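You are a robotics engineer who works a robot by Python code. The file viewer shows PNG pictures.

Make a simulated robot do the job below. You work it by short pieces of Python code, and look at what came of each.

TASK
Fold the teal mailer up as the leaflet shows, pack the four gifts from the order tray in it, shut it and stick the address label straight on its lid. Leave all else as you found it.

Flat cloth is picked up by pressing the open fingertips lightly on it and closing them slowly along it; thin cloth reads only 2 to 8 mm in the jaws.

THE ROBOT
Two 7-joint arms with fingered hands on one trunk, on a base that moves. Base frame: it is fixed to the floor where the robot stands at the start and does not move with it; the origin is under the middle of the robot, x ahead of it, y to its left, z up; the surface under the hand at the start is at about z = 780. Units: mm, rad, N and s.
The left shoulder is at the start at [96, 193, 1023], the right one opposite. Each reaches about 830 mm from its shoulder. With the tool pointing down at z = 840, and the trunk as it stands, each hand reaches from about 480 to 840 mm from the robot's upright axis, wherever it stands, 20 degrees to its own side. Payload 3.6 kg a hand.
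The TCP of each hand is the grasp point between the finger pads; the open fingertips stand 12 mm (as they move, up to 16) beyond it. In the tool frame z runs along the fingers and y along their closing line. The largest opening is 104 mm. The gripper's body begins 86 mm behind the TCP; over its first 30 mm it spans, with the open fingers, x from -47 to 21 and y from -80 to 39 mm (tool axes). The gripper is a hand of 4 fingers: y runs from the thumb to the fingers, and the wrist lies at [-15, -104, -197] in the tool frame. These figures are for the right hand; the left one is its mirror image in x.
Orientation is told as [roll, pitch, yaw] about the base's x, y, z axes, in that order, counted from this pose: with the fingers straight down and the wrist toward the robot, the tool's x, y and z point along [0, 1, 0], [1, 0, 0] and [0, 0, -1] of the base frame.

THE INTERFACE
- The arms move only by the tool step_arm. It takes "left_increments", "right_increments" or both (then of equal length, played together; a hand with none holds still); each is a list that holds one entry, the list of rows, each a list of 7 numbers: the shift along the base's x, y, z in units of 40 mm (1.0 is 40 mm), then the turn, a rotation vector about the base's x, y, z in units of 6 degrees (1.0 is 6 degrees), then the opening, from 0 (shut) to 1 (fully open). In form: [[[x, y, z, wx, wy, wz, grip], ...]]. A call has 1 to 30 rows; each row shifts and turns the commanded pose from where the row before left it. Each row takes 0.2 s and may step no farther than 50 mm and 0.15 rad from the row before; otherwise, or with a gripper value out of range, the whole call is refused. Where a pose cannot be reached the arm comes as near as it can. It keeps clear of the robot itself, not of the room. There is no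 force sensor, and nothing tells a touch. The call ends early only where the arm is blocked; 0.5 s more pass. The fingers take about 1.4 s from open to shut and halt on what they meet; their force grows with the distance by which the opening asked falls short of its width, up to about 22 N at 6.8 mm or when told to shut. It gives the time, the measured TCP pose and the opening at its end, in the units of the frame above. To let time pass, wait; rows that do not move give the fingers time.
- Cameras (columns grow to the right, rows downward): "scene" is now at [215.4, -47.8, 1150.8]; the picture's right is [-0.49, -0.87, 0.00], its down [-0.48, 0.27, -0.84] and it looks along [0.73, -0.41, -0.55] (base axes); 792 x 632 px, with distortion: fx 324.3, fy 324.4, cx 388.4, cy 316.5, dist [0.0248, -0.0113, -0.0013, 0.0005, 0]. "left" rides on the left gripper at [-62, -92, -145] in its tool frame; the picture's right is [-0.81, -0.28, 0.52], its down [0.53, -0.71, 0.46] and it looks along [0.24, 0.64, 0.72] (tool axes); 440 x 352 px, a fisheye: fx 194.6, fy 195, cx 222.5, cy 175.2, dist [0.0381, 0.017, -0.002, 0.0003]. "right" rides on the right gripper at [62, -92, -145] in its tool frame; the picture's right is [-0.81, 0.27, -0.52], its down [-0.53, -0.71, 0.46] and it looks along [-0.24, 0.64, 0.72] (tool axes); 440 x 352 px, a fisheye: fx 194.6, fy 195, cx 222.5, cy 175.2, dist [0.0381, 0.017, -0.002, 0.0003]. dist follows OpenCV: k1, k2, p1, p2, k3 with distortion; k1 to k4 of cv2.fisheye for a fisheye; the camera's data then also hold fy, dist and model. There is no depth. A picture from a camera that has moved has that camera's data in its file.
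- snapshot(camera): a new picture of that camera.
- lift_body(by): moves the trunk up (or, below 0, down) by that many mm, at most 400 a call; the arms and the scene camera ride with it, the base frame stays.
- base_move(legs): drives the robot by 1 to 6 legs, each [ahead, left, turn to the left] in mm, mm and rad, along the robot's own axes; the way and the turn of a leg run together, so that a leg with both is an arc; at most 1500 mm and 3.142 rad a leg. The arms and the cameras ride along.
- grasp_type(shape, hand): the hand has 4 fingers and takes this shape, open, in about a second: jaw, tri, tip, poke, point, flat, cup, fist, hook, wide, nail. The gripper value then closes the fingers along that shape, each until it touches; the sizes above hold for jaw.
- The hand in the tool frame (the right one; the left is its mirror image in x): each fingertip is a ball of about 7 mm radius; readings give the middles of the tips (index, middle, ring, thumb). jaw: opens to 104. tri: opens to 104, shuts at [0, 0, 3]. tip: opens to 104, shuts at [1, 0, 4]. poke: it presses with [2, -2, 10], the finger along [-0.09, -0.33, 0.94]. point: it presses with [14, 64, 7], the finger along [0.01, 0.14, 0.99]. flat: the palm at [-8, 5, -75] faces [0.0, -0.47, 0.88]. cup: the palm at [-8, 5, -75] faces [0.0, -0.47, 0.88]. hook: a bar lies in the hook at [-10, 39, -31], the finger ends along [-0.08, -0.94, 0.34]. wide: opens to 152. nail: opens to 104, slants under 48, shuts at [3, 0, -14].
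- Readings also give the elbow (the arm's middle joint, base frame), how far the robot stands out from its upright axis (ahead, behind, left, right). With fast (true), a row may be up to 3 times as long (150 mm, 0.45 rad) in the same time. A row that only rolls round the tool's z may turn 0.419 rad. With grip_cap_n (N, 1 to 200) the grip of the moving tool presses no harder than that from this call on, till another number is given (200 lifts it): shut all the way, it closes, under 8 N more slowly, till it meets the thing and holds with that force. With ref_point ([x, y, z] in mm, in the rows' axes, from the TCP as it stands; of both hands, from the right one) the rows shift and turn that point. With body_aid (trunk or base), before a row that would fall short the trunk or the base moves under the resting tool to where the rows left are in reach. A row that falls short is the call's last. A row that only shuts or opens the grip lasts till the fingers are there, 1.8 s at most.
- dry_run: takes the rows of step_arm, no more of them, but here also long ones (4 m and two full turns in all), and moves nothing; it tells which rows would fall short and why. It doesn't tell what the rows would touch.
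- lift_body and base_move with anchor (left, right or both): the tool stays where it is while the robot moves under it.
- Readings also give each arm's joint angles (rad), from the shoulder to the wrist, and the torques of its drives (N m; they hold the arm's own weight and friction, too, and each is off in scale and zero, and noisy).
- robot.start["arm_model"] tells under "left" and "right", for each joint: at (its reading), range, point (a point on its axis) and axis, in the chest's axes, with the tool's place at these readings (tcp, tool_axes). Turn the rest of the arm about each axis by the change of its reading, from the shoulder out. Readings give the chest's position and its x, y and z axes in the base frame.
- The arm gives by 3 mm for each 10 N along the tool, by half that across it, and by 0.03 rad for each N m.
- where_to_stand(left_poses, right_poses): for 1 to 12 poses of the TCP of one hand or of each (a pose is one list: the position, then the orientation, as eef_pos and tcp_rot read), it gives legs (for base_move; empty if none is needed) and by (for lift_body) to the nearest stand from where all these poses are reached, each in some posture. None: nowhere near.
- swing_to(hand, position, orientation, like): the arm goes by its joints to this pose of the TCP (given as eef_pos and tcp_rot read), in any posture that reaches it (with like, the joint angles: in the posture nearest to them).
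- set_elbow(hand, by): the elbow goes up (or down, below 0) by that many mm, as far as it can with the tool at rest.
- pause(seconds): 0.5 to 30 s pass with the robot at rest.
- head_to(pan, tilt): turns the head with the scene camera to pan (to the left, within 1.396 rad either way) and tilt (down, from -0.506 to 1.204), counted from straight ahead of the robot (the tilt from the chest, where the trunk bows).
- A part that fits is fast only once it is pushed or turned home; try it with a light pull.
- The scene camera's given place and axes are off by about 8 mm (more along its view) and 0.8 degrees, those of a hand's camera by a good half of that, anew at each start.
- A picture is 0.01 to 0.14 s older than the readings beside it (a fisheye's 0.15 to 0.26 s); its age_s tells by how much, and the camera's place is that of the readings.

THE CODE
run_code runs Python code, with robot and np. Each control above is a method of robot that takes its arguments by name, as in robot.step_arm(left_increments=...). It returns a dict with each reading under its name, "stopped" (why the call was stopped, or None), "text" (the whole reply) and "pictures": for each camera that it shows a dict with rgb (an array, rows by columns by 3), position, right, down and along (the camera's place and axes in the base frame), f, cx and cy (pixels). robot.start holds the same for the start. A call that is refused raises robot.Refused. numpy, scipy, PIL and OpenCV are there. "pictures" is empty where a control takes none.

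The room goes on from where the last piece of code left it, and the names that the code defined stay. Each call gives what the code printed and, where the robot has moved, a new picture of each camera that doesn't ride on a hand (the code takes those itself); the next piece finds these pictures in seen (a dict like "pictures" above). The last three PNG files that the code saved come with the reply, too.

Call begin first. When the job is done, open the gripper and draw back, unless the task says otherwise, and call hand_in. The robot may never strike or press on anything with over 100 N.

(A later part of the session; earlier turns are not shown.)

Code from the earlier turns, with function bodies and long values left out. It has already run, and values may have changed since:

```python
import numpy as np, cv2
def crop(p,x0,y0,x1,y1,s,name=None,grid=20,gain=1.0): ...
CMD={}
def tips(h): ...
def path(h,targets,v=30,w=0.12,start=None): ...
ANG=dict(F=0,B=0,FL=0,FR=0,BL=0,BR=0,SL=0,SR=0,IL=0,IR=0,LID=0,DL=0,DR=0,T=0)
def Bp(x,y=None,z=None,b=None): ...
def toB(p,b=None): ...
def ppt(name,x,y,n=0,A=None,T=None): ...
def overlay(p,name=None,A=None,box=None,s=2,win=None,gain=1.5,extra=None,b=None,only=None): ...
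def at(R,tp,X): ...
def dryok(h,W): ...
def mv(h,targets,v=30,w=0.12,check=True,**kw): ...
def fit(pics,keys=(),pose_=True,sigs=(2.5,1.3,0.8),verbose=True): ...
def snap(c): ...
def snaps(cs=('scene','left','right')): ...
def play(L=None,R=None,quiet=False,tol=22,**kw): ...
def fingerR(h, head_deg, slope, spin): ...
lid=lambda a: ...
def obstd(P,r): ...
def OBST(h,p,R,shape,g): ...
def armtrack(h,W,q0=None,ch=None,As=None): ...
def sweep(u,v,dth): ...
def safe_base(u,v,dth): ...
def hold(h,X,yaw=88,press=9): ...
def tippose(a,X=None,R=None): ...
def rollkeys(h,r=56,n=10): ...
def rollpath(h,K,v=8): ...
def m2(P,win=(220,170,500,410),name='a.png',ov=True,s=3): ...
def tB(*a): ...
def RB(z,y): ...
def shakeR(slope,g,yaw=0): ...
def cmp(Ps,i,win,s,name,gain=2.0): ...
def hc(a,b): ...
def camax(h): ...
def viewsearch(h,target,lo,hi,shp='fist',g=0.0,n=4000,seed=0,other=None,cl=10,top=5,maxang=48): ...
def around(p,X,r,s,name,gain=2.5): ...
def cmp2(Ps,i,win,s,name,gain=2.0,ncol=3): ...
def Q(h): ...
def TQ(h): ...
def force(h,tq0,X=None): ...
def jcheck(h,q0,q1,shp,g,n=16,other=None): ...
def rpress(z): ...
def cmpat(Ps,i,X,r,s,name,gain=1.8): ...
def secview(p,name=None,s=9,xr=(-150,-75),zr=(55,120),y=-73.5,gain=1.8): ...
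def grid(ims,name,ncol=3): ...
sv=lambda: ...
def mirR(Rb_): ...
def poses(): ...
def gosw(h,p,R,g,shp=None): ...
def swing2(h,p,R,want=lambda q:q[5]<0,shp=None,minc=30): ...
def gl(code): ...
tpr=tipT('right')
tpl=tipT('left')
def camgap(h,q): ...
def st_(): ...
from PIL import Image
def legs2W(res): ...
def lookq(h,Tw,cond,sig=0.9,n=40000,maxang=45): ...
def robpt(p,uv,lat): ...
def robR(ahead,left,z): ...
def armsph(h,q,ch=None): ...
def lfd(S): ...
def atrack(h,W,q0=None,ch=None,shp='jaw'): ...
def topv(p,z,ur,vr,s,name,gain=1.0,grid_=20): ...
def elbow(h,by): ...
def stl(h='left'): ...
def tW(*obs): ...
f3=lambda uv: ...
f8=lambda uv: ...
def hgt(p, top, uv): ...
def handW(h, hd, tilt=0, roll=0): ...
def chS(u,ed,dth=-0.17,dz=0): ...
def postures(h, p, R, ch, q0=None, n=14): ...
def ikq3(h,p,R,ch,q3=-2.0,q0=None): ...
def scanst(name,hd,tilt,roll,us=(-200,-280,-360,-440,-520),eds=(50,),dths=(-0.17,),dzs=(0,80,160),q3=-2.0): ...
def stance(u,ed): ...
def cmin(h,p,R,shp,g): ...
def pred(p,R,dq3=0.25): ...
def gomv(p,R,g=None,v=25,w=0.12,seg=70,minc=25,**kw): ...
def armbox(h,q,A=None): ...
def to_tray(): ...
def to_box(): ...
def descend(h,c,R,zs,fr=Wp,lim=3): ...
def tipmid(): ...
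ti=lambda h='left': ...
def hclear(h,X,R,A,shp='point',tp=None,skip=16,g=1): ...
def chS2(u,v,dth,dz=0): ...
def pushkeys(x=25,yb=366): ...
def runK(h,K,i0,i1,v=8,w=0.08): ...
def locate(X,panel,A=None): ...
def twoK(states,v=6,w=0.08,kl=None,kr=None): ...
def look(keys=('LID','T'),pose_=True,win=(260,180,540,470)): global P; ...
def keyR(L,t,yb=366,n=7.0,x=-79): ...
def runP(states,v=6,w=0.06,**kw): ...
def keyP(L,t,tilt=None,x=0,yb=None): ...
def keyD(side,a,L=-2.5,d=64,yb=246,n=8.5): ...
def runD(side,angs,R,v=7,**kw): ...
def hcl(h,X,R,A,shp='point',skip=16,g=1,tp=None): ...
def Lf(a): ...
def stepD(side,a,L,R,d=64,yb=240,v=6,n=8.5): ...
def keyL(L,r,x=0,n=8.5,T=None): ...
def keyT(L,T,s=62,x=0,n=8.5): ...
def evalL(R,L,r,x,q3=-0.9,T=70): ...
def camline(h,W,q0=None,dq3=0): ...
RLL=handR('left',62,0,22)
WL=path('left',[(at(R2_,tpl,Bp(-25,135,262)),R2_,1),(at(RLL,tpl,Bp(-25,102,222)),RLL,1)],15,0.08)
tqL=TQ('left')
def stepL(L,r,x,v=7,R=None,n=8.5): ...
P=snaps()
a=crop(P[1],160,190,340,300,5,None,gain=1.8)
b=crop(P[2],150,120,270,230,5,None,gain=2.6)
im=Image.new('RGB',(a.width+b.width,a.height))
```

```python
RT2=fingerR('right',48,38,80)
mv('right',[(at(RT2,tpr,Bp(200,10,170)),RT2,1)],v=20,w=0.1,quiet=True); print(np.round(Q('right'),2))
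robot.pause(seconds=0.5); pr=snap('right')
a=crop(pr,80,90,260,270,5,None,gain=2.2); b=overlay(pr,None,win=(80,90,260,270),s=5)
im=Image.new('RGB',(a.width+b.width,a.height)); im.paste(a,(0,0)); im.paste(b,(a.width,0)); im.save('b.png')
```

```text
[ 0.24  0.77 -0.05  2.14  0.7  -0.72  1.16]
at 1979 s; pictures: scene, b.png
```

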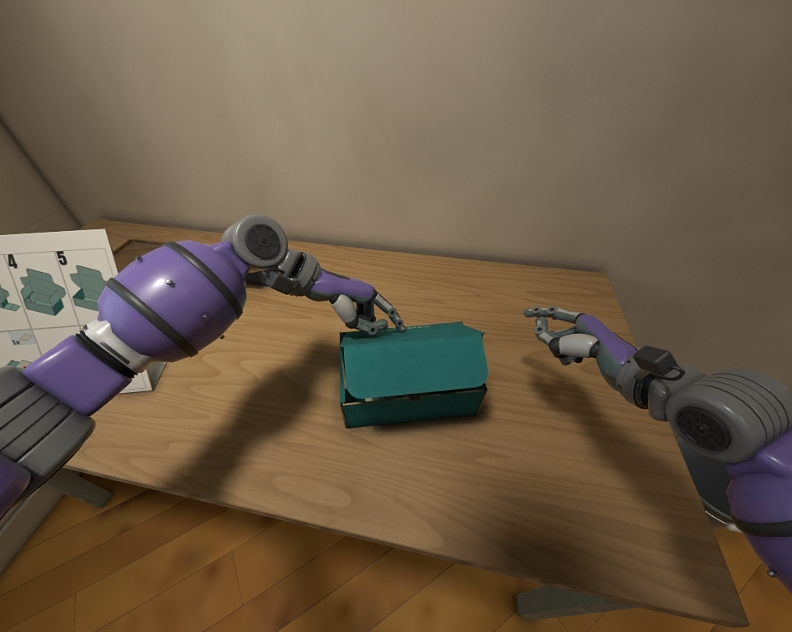

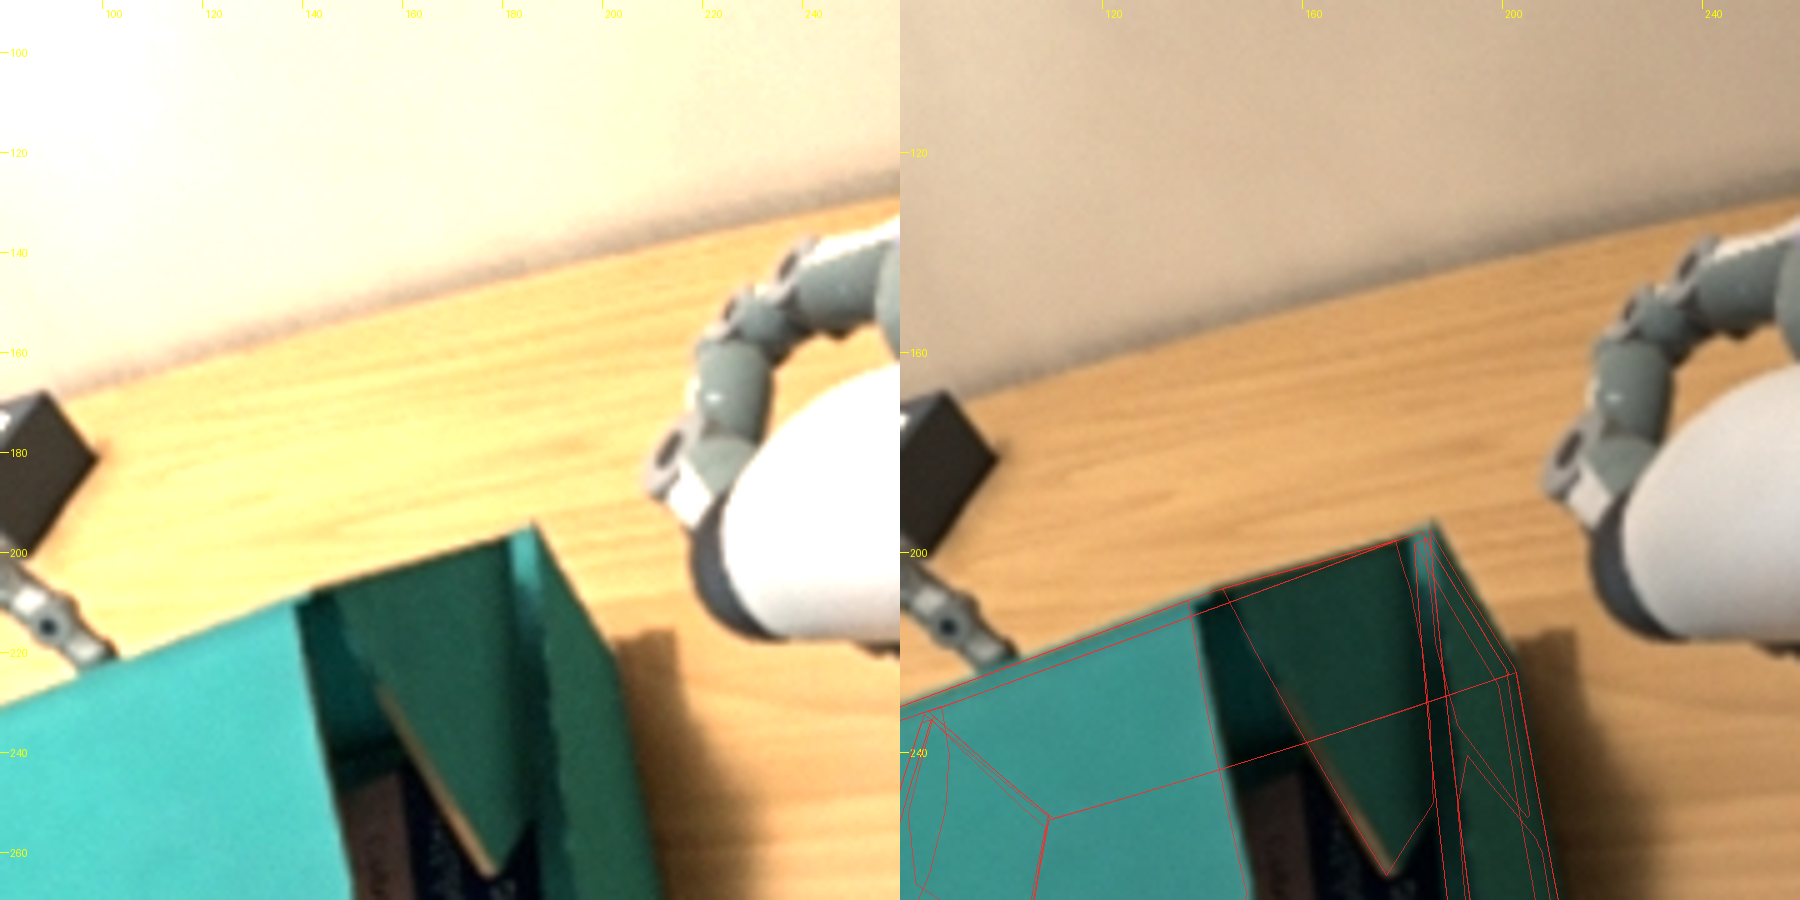

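```python
RT=fingerR('right',68,31,80)
X0,_=keyT(50.4,59,s=61,x=10); print(toB(X0))
WR=path('right',[(at(RT,tpr,Bp(150,-95,178)),RT,1),(at(RT,tpr,X0),RT,1)],15,0.1)
print([hcl('right',p+R@tpr,R,{},skip=0)[0][1] for p,R,g in WR]); print(dryok('right',WR),atrack('right',WR,shp='point'))
```

```text
[ 10.   -96.14 171.08]
[81.4, 74.3, 67.8, 62.0, 58.2, 54.0, 49.3, 45.9, 33.4, 22.2, 14.5, 12.9, 12.4, 11.8, 11.3, 10.7, 10.1, 9.6]
every row is in reach {'err': np.float64(0.0), 'margin': np.float64(0.12), 'arm': np.float64(712.0), 'hand': np.float64(529.0), 'cam': np.float64(82.0), 'q': array([ 0.05,  0.61, -0.25,  2.4 ,  0.67, -0.66,  0.94]), 'elbow': array([440.,  88., 190.])}
at 1979 s; pictures: scene
```

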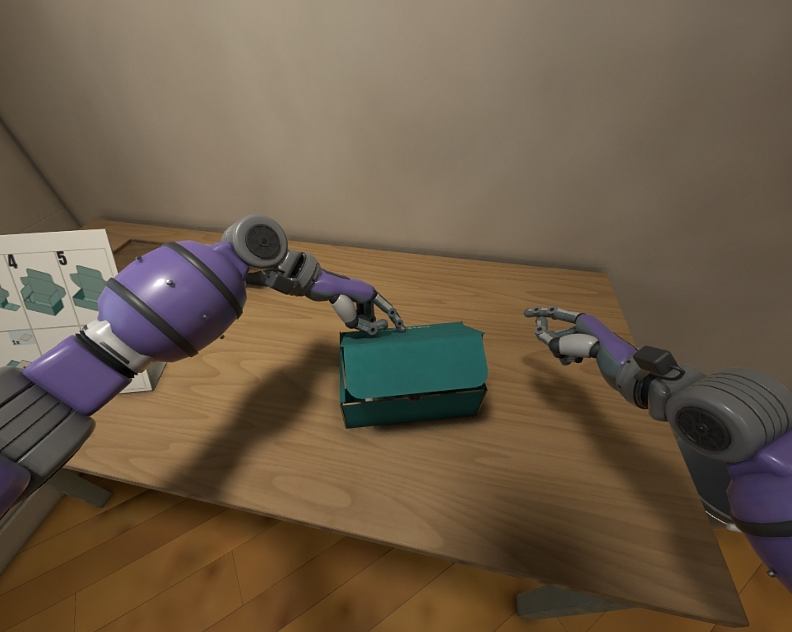

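```python
play(R=WR,quiet=True); print(ti('right'),np.round(Q('right'),2)); tqR=TQ('right')
def stepT(L,T,s=61,x=10,v=7,n=8.5):
    X,_=keyT(L,T,s=s,x=x,n=n); mv('right',[(at(RT,tpr,X),RT,1)],v=v,quiet=True,check=False)
    print(L,T,toB(X).round(1),ti('right'),force('right',tqR,tips('right')[0]))
for L,T in [(50.4,68),(51,77),(52,85),(52.5,92)]: stepT(L,T)
ANG.update(LID=52,T=92)
look(keys=('LID','T'),win=(280,260,560,470)); print(locate(ti('left'),'LID'),locate(ti('right'),'T'))
```

```text
[  8.1 -97.  170.1] [ 0.04  0.6  -0.24  2.39  0.69 -0.66  0.92]
50.4 68 [ 10.  -93.6 161.7] [  9.1 -94.7 160.5] [ 2.4 -3.4  1.2]
51 77 [ 10.  -90.4 151.2] [ 10.  -92.  150.6] [ 2.1 -2.5  0.2]
52 85 [ 10.  -86.7 141.1] [ 10.7 -88.1 141.3] [ 2.9 -3.6  0.9]
52.5 92 [ 10.  -82.2 134.1] [  9.8 -83.5 134.9] [ 3.6 -2.2 -0.1]
BOX {'u': 88.7, 'v': 603.3, 'yaw': 7.4} {'LID': 54.5, 'T': 87.8} score 331
[ -8.9 236.7  10.6] [  8.9 366.8   8.2]
at 1986 s; pictures: scene, a.png, b.png
```

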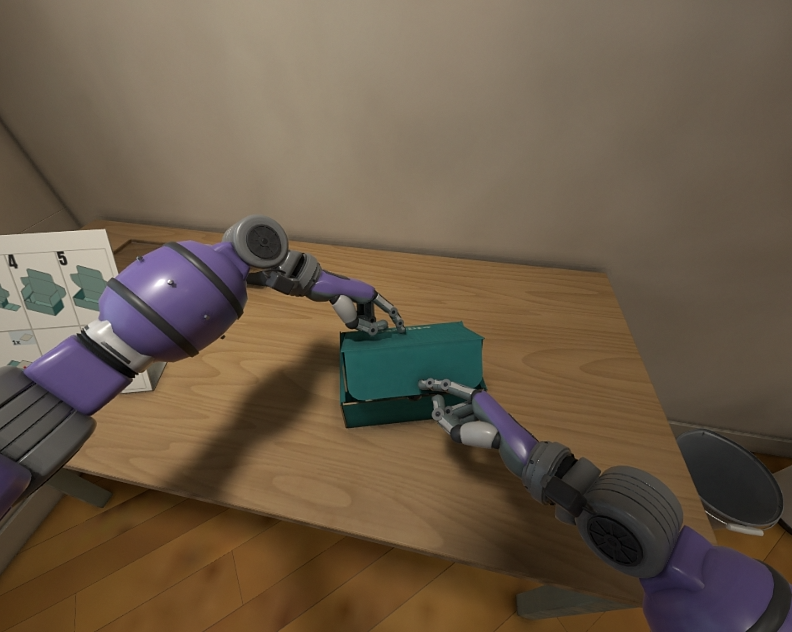

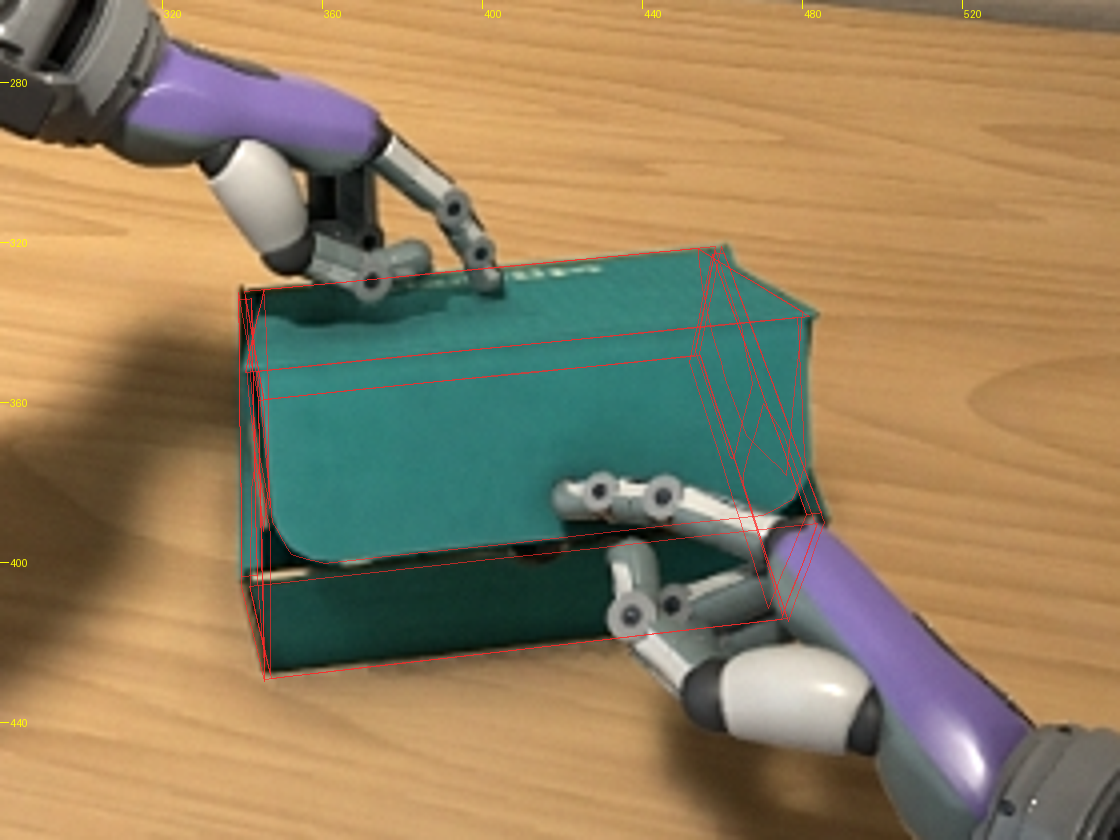

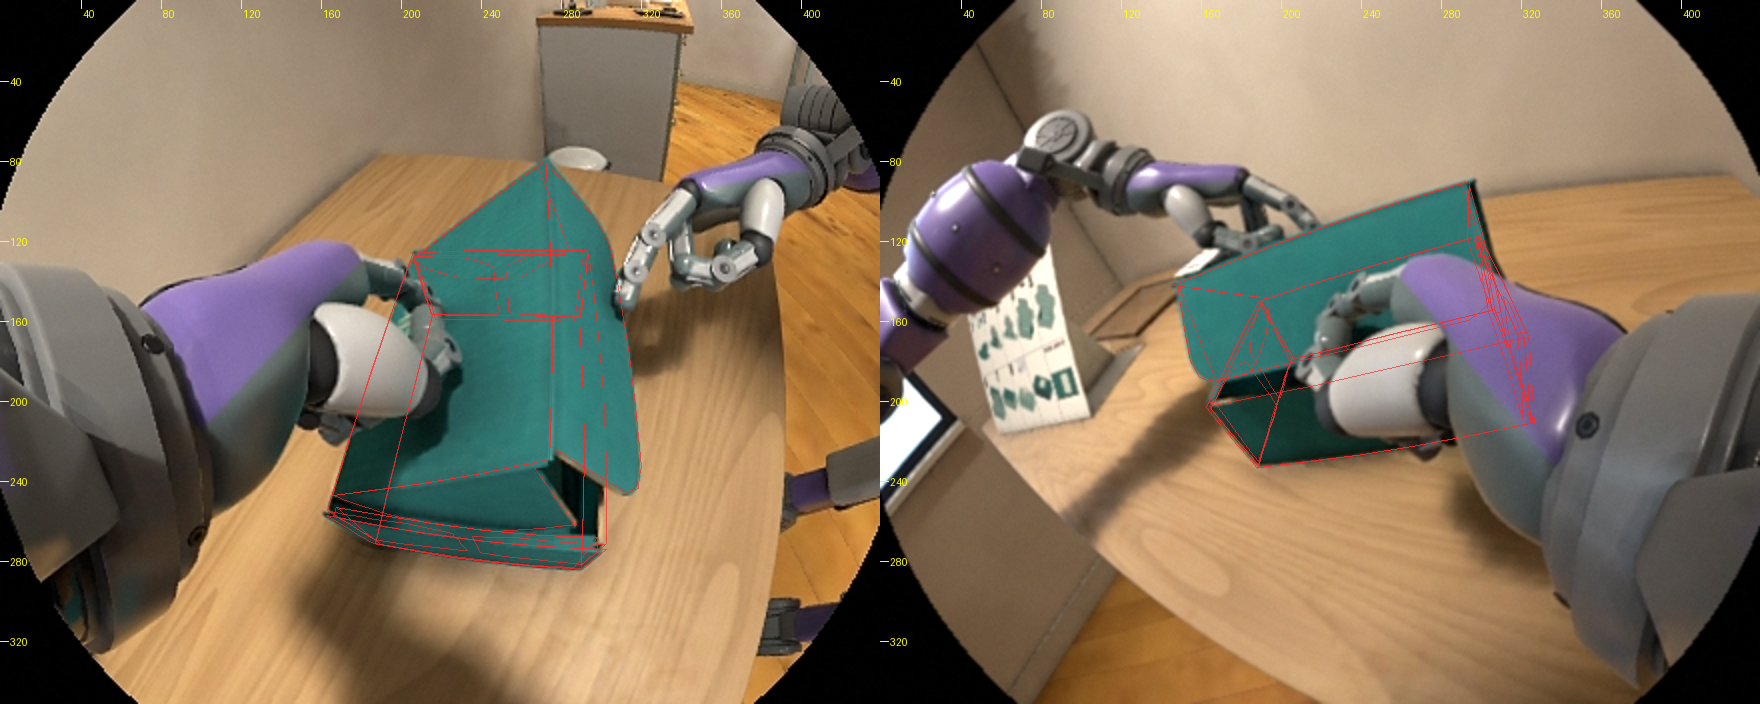

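```python
stepL(54,72,-8,n=4.5)
for L,T in [(55,95),(55.5,101),(56,107)]: stepT(L,T,s=60)
ANG.update(LID=56,T=105)
look(keys=('LID','T'),win=(280,260,560,470)); print(locate(ti('left'),'LID'),locate(ti('right'),'T'))
print('tuck tip',np.round(ppt('T',0,386,0),1),'wall top',np.round(ppt('F',0,-160,0),1))
```

```text
54 72 [ -8.   23.4 131.7] [ -7.8  21.9 137. ] [-2.2 -3.7 -3.1]
55 95 [ 10.  -81.2 125.8] [  9.6 -81.8 126.1] [ 1.7  0.4 -0. ]
55.5 101 [ 10.  -76.4 120.7] [ 10.6 -75.6 119.2] [ 2.6 -2.3  1.9]
56 107 [ 10.  -71.2 116.3] [ 11.  -72.9 116.3] [ 2.3 -0.3  0.8]
BOX {'u': 87.2, 'v': 615.6, 'yaw': 8.8} {'LID': 60.8, 'T': 91.1} score 334
[ -5.7 244.5   7.1] [  8.8 365.4   8.6]
tuck tip [  0.  -88.1  94.1] wall top [  0.  -78.2  84.3]
at 1990 s; pictures: scene, a.png, b.png
```

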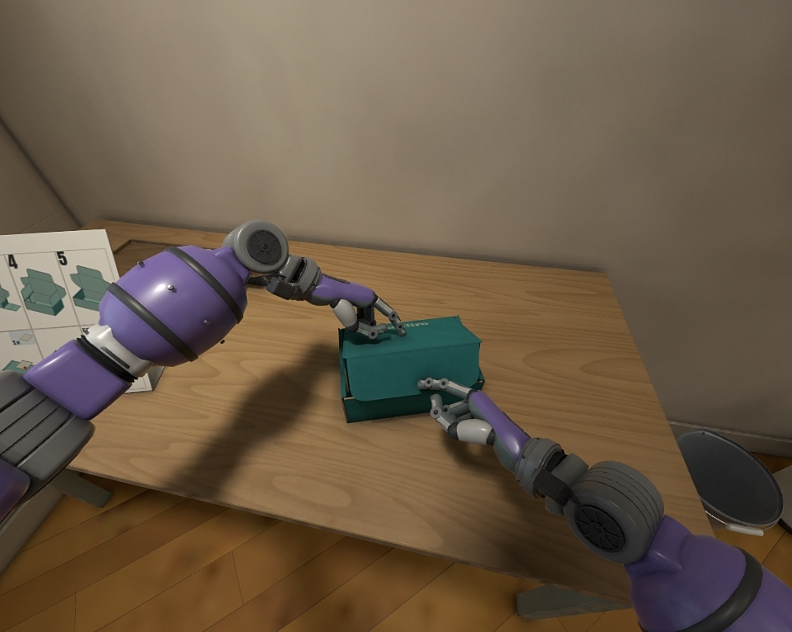

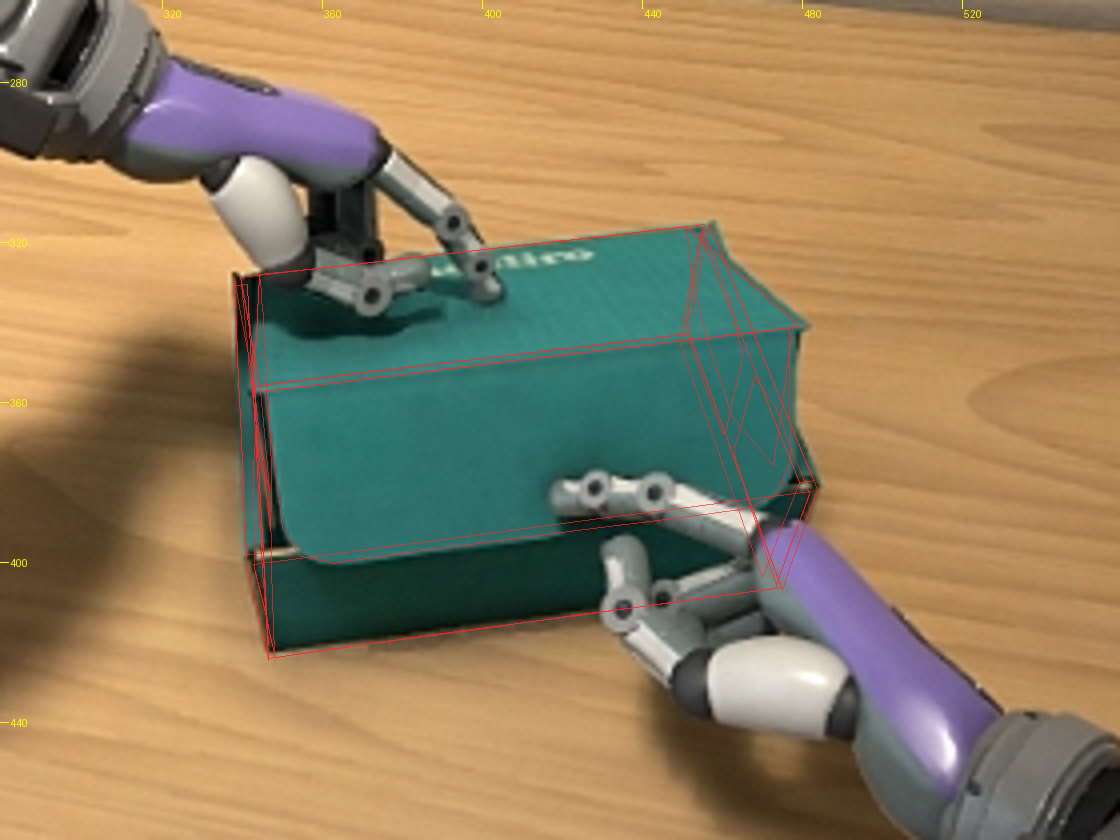

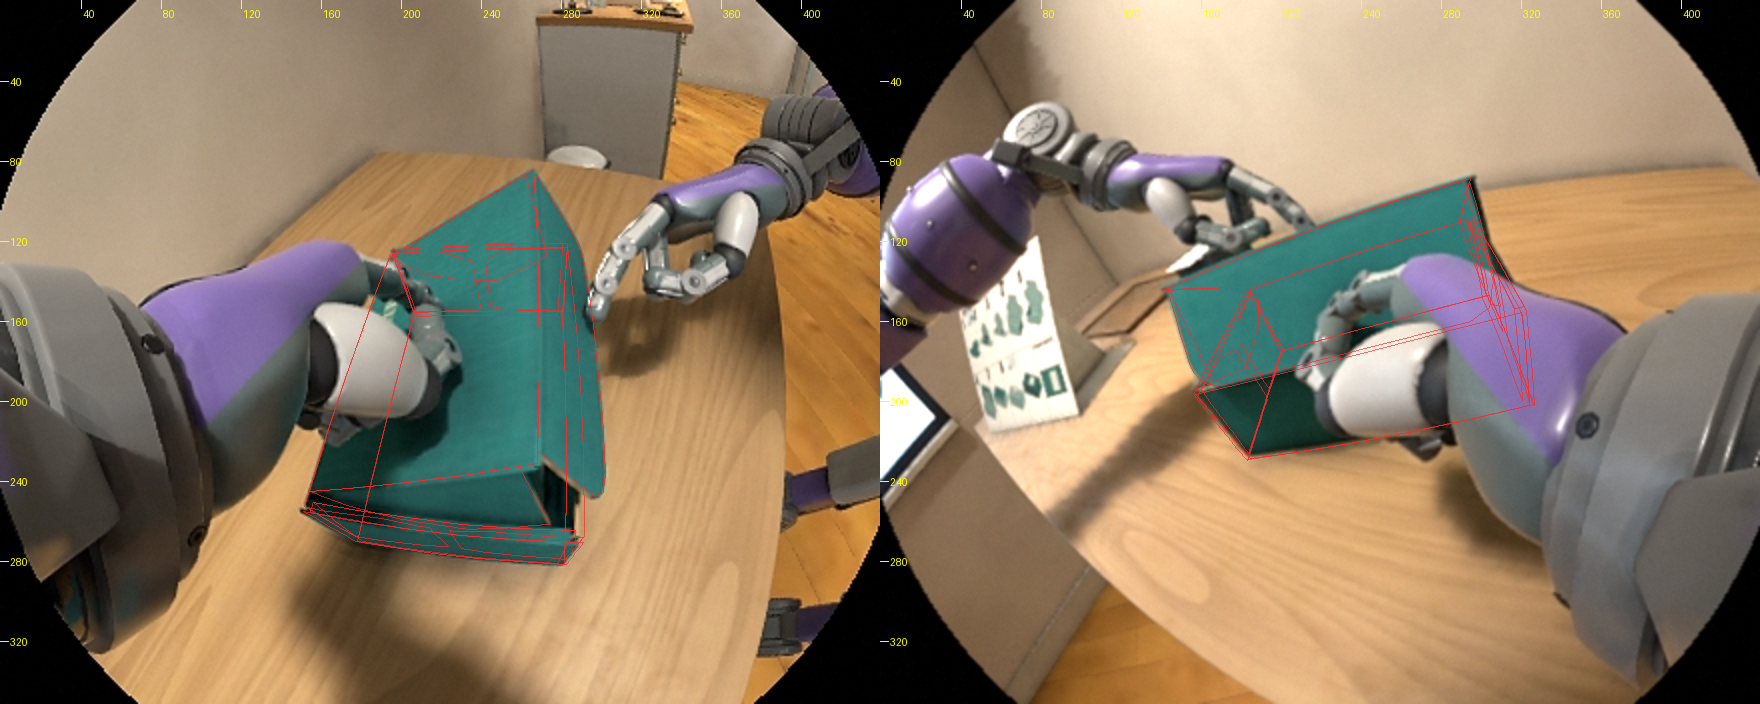

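```python
def state(keys=('LID','T'),show=False):
    global P
    robot.pause(seconds=0.5); P=snaps(); fit(P,keys)
    print('  lidf',locate(ti('left'),'LID'),'tuckf',locate(ti('right'),'T'),'tip',np.round(ppt('T',0,386,0),1))
    if show: m2(P,win=(280,260,560,470),s=4,ov=True)
stepL(57,60,-2,n=7); stepL(55,44,0,n=4)
stepT(55,90,s=62,x=6)
ANG.update(LID=56,T=89); state(show=True)
```

```text
57 60 [ -2.   32.3 124.1] [ -1.8  29.7 127.2] [-1.9 -2.8 -0.8]
55 44 [  0.   44.9 113.9] [ -0.   41.8 116.1] [-1.6 -2.8 -0.8]
55 90 [  6.  -86.3 127.7] [  7.2 -87.8 127.3] [ 2.7 -2.1  1.6]
BOX {'u': 87.6, 'v': 616.6, 'yaw': 8.8} {'LID': 58.5, 'T': 84.0} score 325
  lidf [ -1.5 208.8   8. ] tuckf [  6.7 365.3   8.2] tip [  0.  -95.3 106. ]
at 1994 s; pictures: scene, a.png, b.png
```

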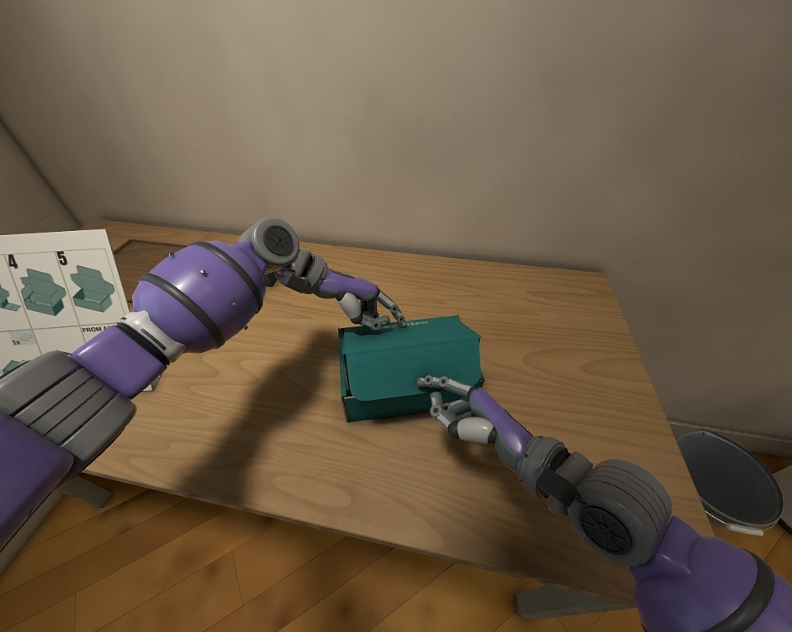

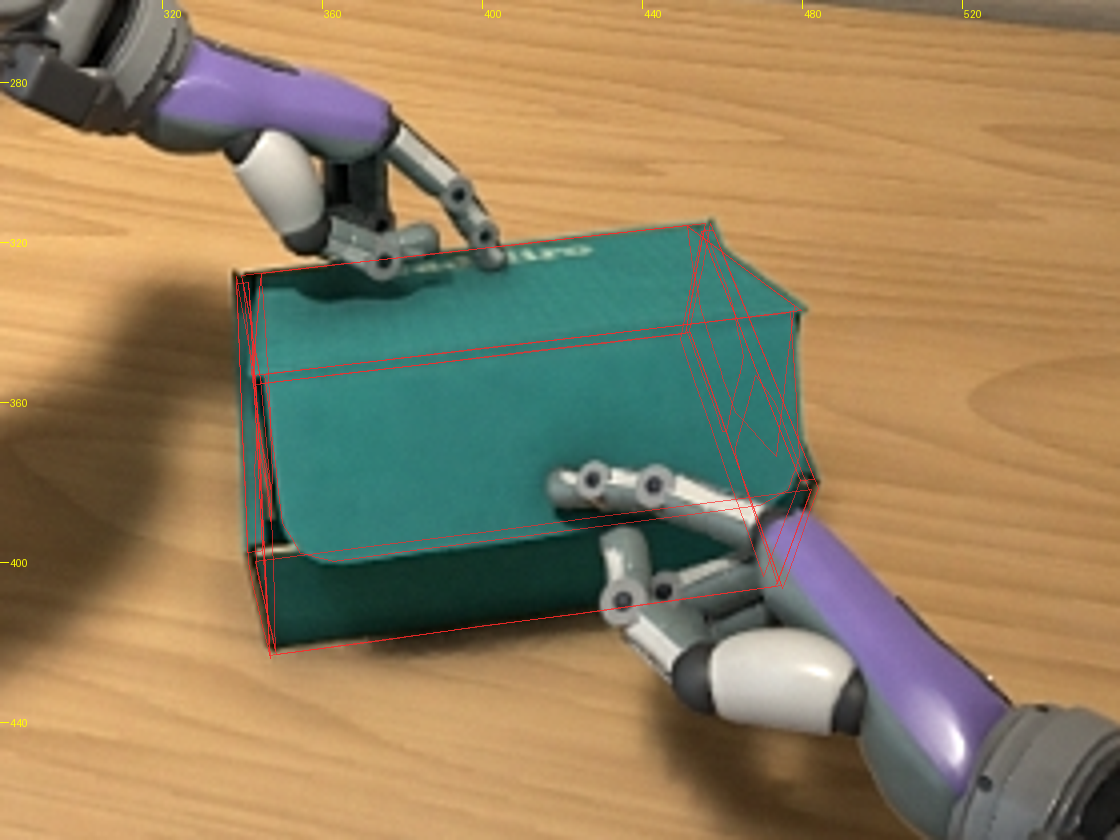

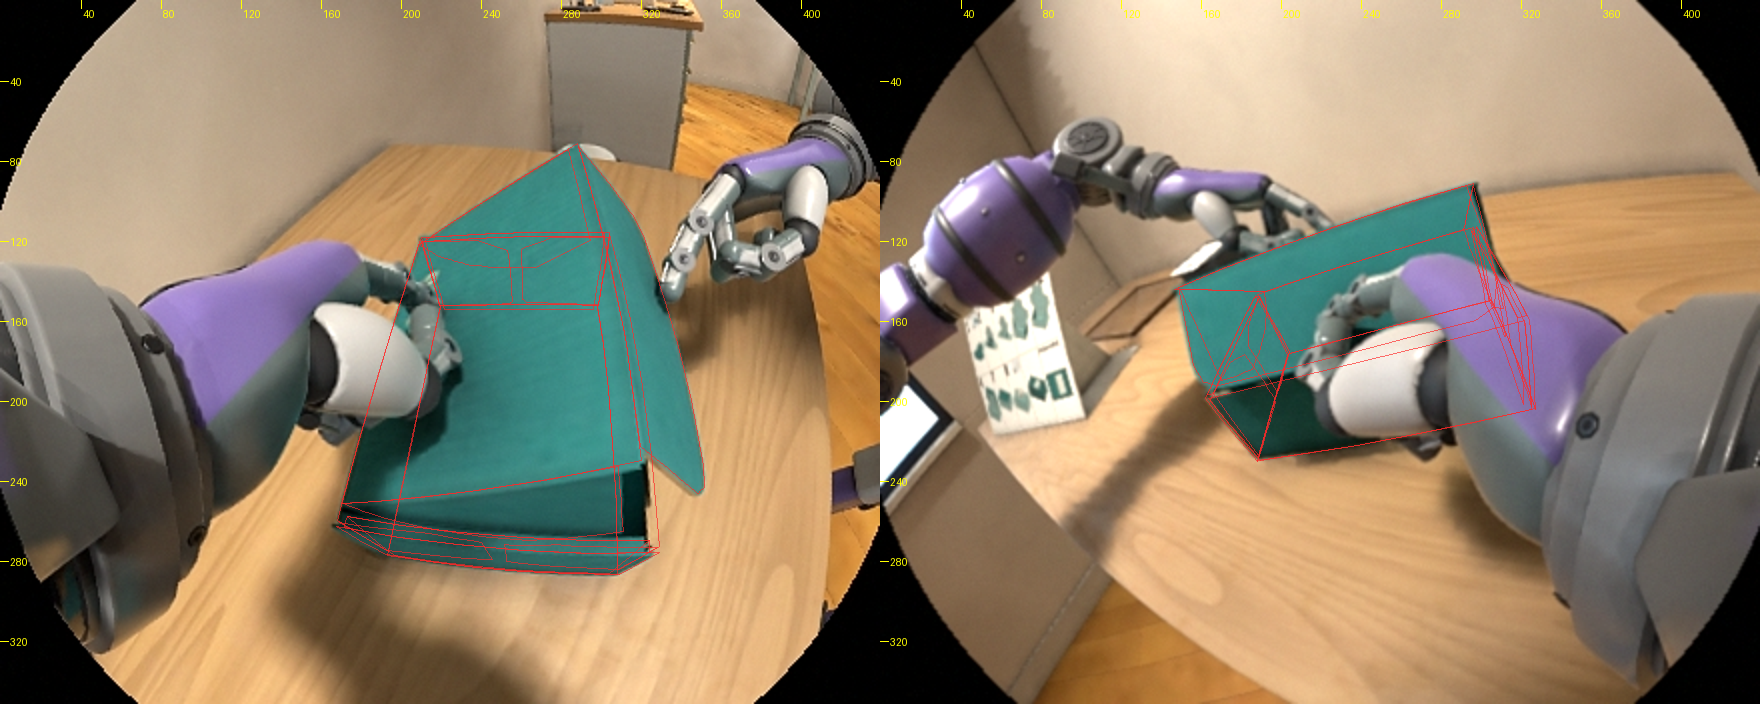

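```python
def both(L,T,s=55,xr=6,nr=8,r=46,xl=0,nl=3,LL=None,v=6):
    XL,_=keyL(L if LL is None else LL,r,xl,n=nl); XR,_=keyT(L,T,s=s,x=xr,n=nr)
    a=path('left',[(at(RLL,tpl,XL),RLL,1)],v,0.1); b=path('right',[(at(RT,tpr,XR),RT,1)],v,0.1); n=max(len(a),len(b))
    def rs(h,tg): 
        p0,_=CMD[h]; return [(p0+(tg[0]-p0)*(k+1)/n,tg[1],1) for k in range(n)]
    play(L=rs('left',a[-1]),R=rs('right',b[-1]),quiet=True)
    print(L,T,'L',toB(XL).round(1),ti('left'),force('left',tqL,tips('left')[0]),'R',toB(XR).round(1),ti('right'))
both(57.5,90,nl=3); both(57,96,nl=1)
ANG.update(LID=57,T=95); state(show=True)
```

```text
57.5 90 L [ -0.   41.5 112.7] [ -0.5  40.8 114.4] [-2.3 -5.9 -2.2] R [  6.  -83.8 126. ] [  5.4 -85.7 126. ]
57 96 L [ -0.   40.6 111.3] [  0.3  40.1 114.2] [-1.7 -5.3 -2.3] R [  6.  -78.9 123.7] [  4.8 -81.6 123.7]
BOX {'u': 86.7, 'v': 617.3, 'yaw': 9.0} {'LID': 61.4, 'T': 89.5} score 335
  lidf [  1.2 208.8   6.4] tuckf [  5.2 355.8   8.7] tip [  0.  -90.   93.3]
at 1995 s; pictures: scene, a.png, b.png
```

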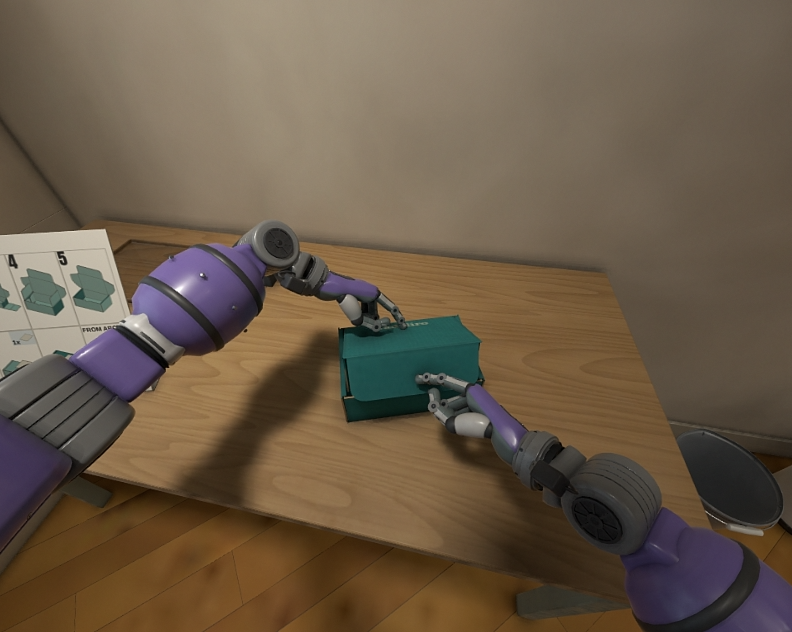

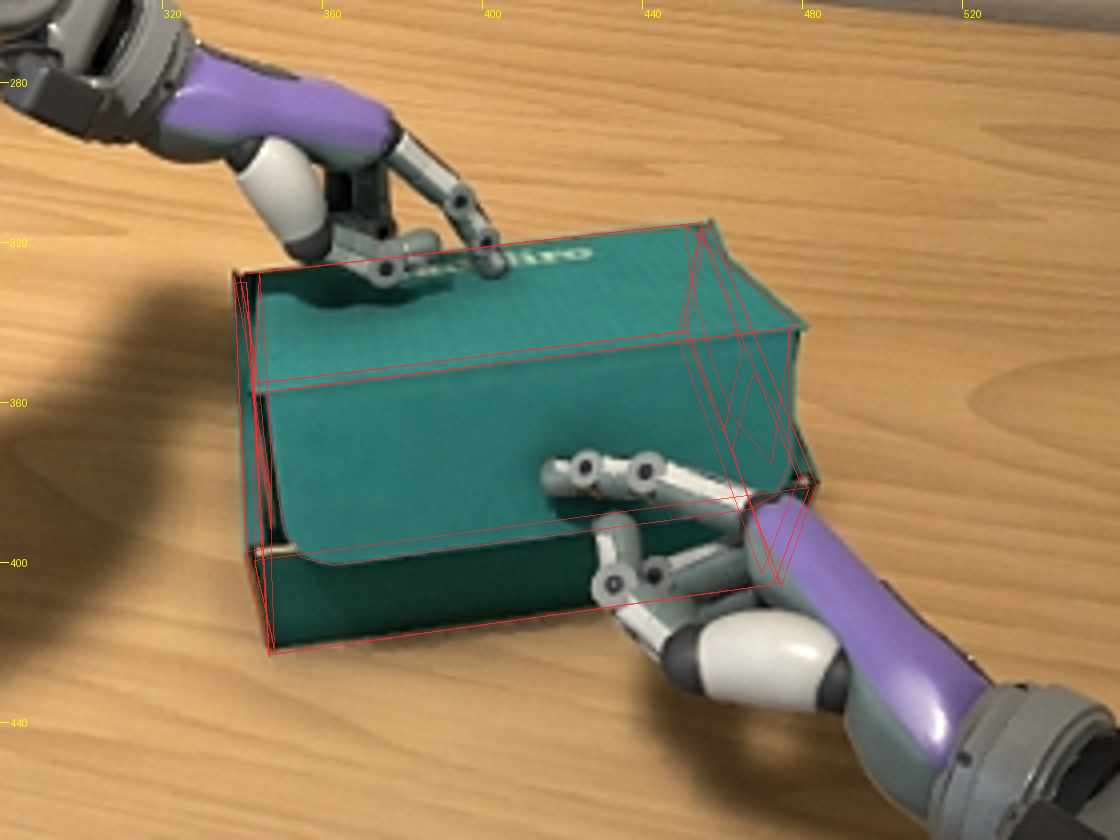

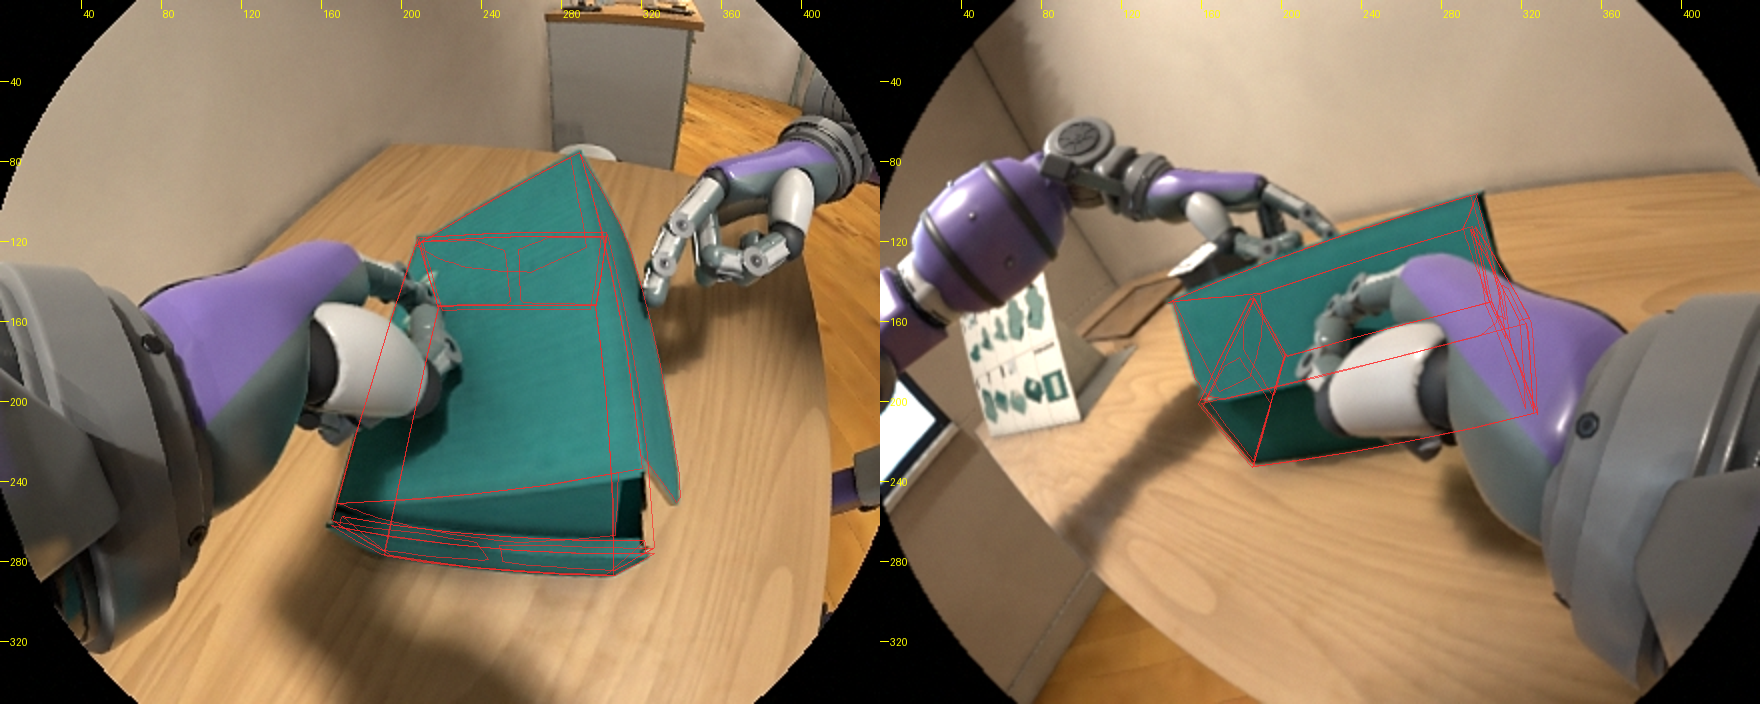

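```python
fit(P,('LID','T','B','F')); print(ANG['B'],ANG['F'],np.round(ppt('T',0,386,0),1),np.round(ppt('F',0,-160,0),1))
both(54,86,s=60,nl=5,LL=53,nr=9)
ANG.update(LID=55,T=85); state(('LID','T','B','F'),show=True)
```

```text
BOX {'u': 86.9, 'v': 617.3, 'yaw': 8.8} {'LID': 61.4, 'T': 89.5, 'B': 89.0, 'F': 89.7} score 327
89.0 89.7 [  0.  -90.1  93.3] [  0.  -77.1  84.3]
54 86 L [  0.  45. 117.] [ -0.3  41.7 119.2] [ 0.  -1.6 -0.6] R [  6.  -87.6 135.6] [  7.7 -86.5 136.5]
BOX {'u': 86.7, 'v': 617.9, 'yaw': 8.9} {'LID': 59.6, 'T': 78.8, 'B': 89.0, 'F': 91.4} score 331
  lidf [ -0.1 210.1  10. ] tuckf [  7.6 355.1   9.7] tip [   0.  -101.   107.2]
at 1997 s; pictures: scene, a.png, b.png
```

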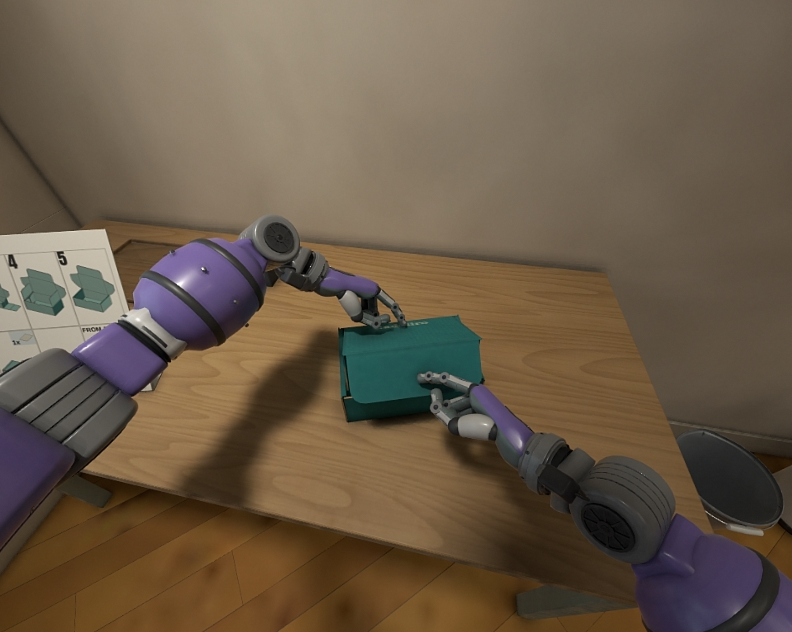

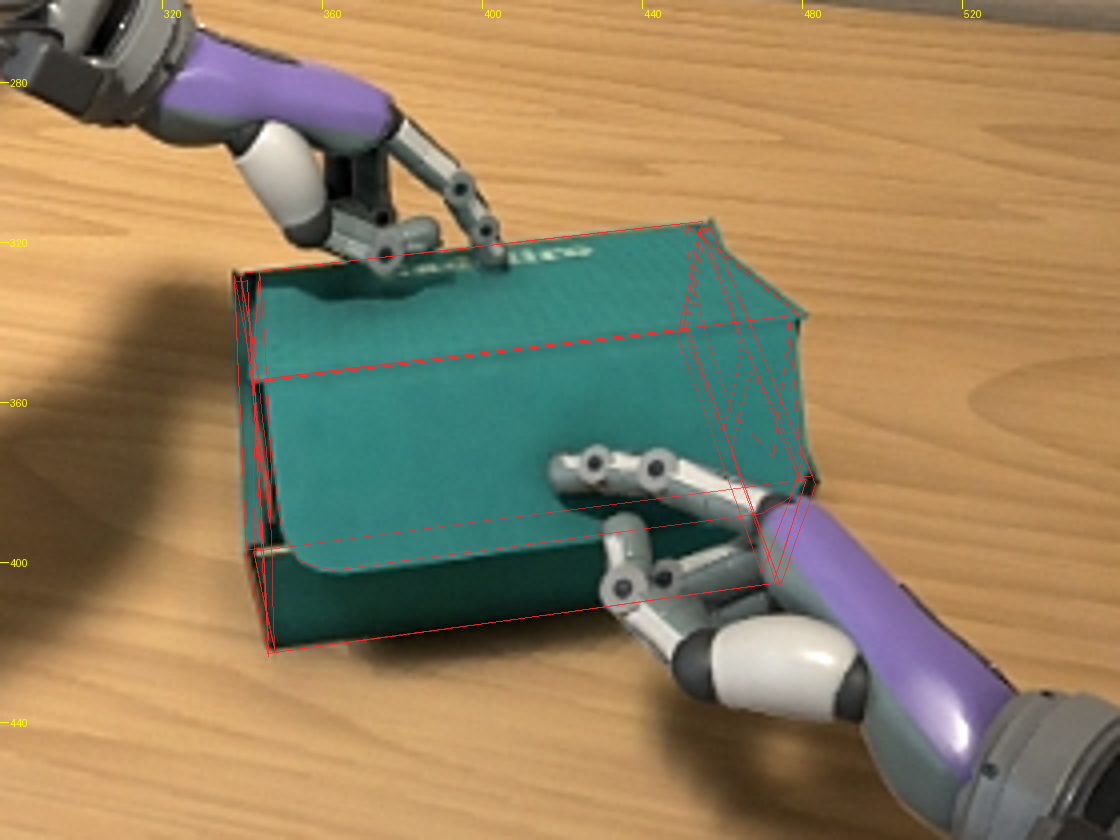

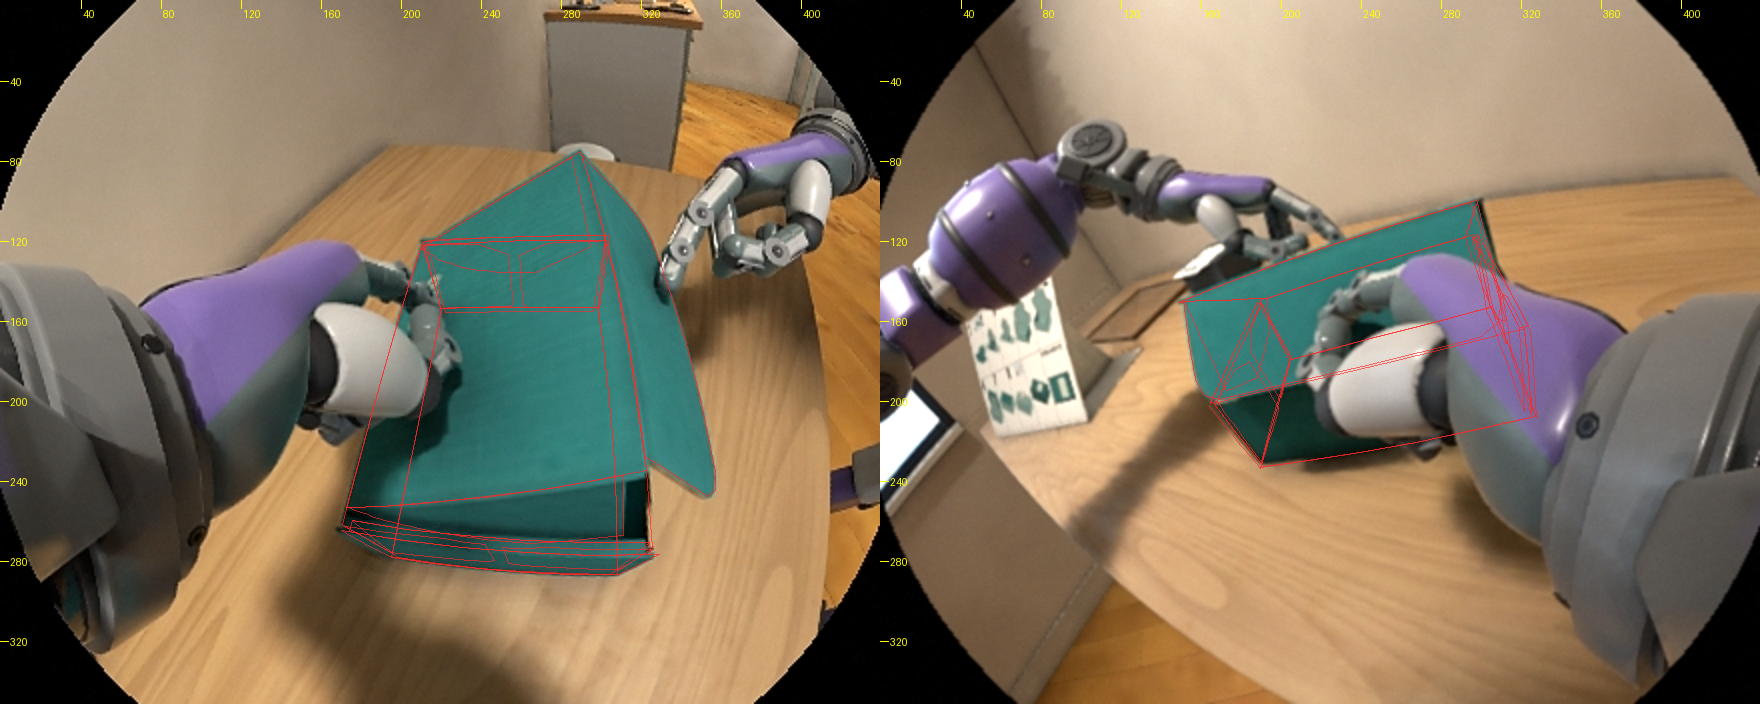

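```python
ANG.update(F=90)
print(evalL(RLL,0,-12,0)); 
Xs=Bp(0,86.5,70); print(hcl('left',Xs,RLL,{'LID':45})[:3])
WL=path('left',[(at(RLL,tpl,Bp(0,70,122)),RLL,1),(at(RLL,tpl,Bp(0,95,100)),RLL,1),(at(RLL,tpl,Bp(0,94,70)),RLL,1)],10,0.1); print(camline('left',WL),dryok('left',WL))
play(L=WL,quiet=True); stl('left'); print(ti('left'))
X,_=keyT(55,72,s=58,x=6,n=10); mv('right',[(at(RT,tpr,X),RT,1)],v=6,quiet=True)
X,_=keyT(48,62,s=62,x=6,n=10); mv('right',[(at(RT,tpr,X),RT,1)],v=6,quiet=True); print(np.round(Q('right'),2))
ANG.update(LID=48,T=70); state(show=True)
```

```text
(-13.7, 0.59, 24, 589)
[('LID', -0.2, [-52.0, 74.0, 103.0]), ('B', 3.2, [-31.0, 78.0, 96.0]), ('DL', 19.2, [-83.0, 72.0, 123.0])]
([(35, 0.77), (33, 0.77), (31, 0.76), (29, 0.74), (27, 0.71), (25, 0.67), (22, 0.6), (22, 0.57), (21, 0.54), (21, 0.49), (20, 0.44)], array([ 1.47,  0.17, -0.85,  0.48,  1.55, -1.23, -0.87])) every row is in reach
  elbow [-154.  425.  317.] [ 1.47  0.16 -0.87  0.48  1.56 -1.23 -0.87] leaf arm 237 hand 239 cam 21 tcp [ 12.6 684.8  66.2]
[-1.9 90.5 70.8]
[ 0.12  0.59 -0.26  2.36  0.7  -0.7   0.93]
BOX {'u': 86.4, 'v': 617.1, 'yaw': 8.9} {'LID': 49.9, 'T': 68.9} score 346
  lidf [ -0.1 142.8  -1. ] tuckf [  5.5 366.   21.6] tip [   0.  -101.7  148. ]
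at 2003 s; pictures: scene, a.png, b.png
```

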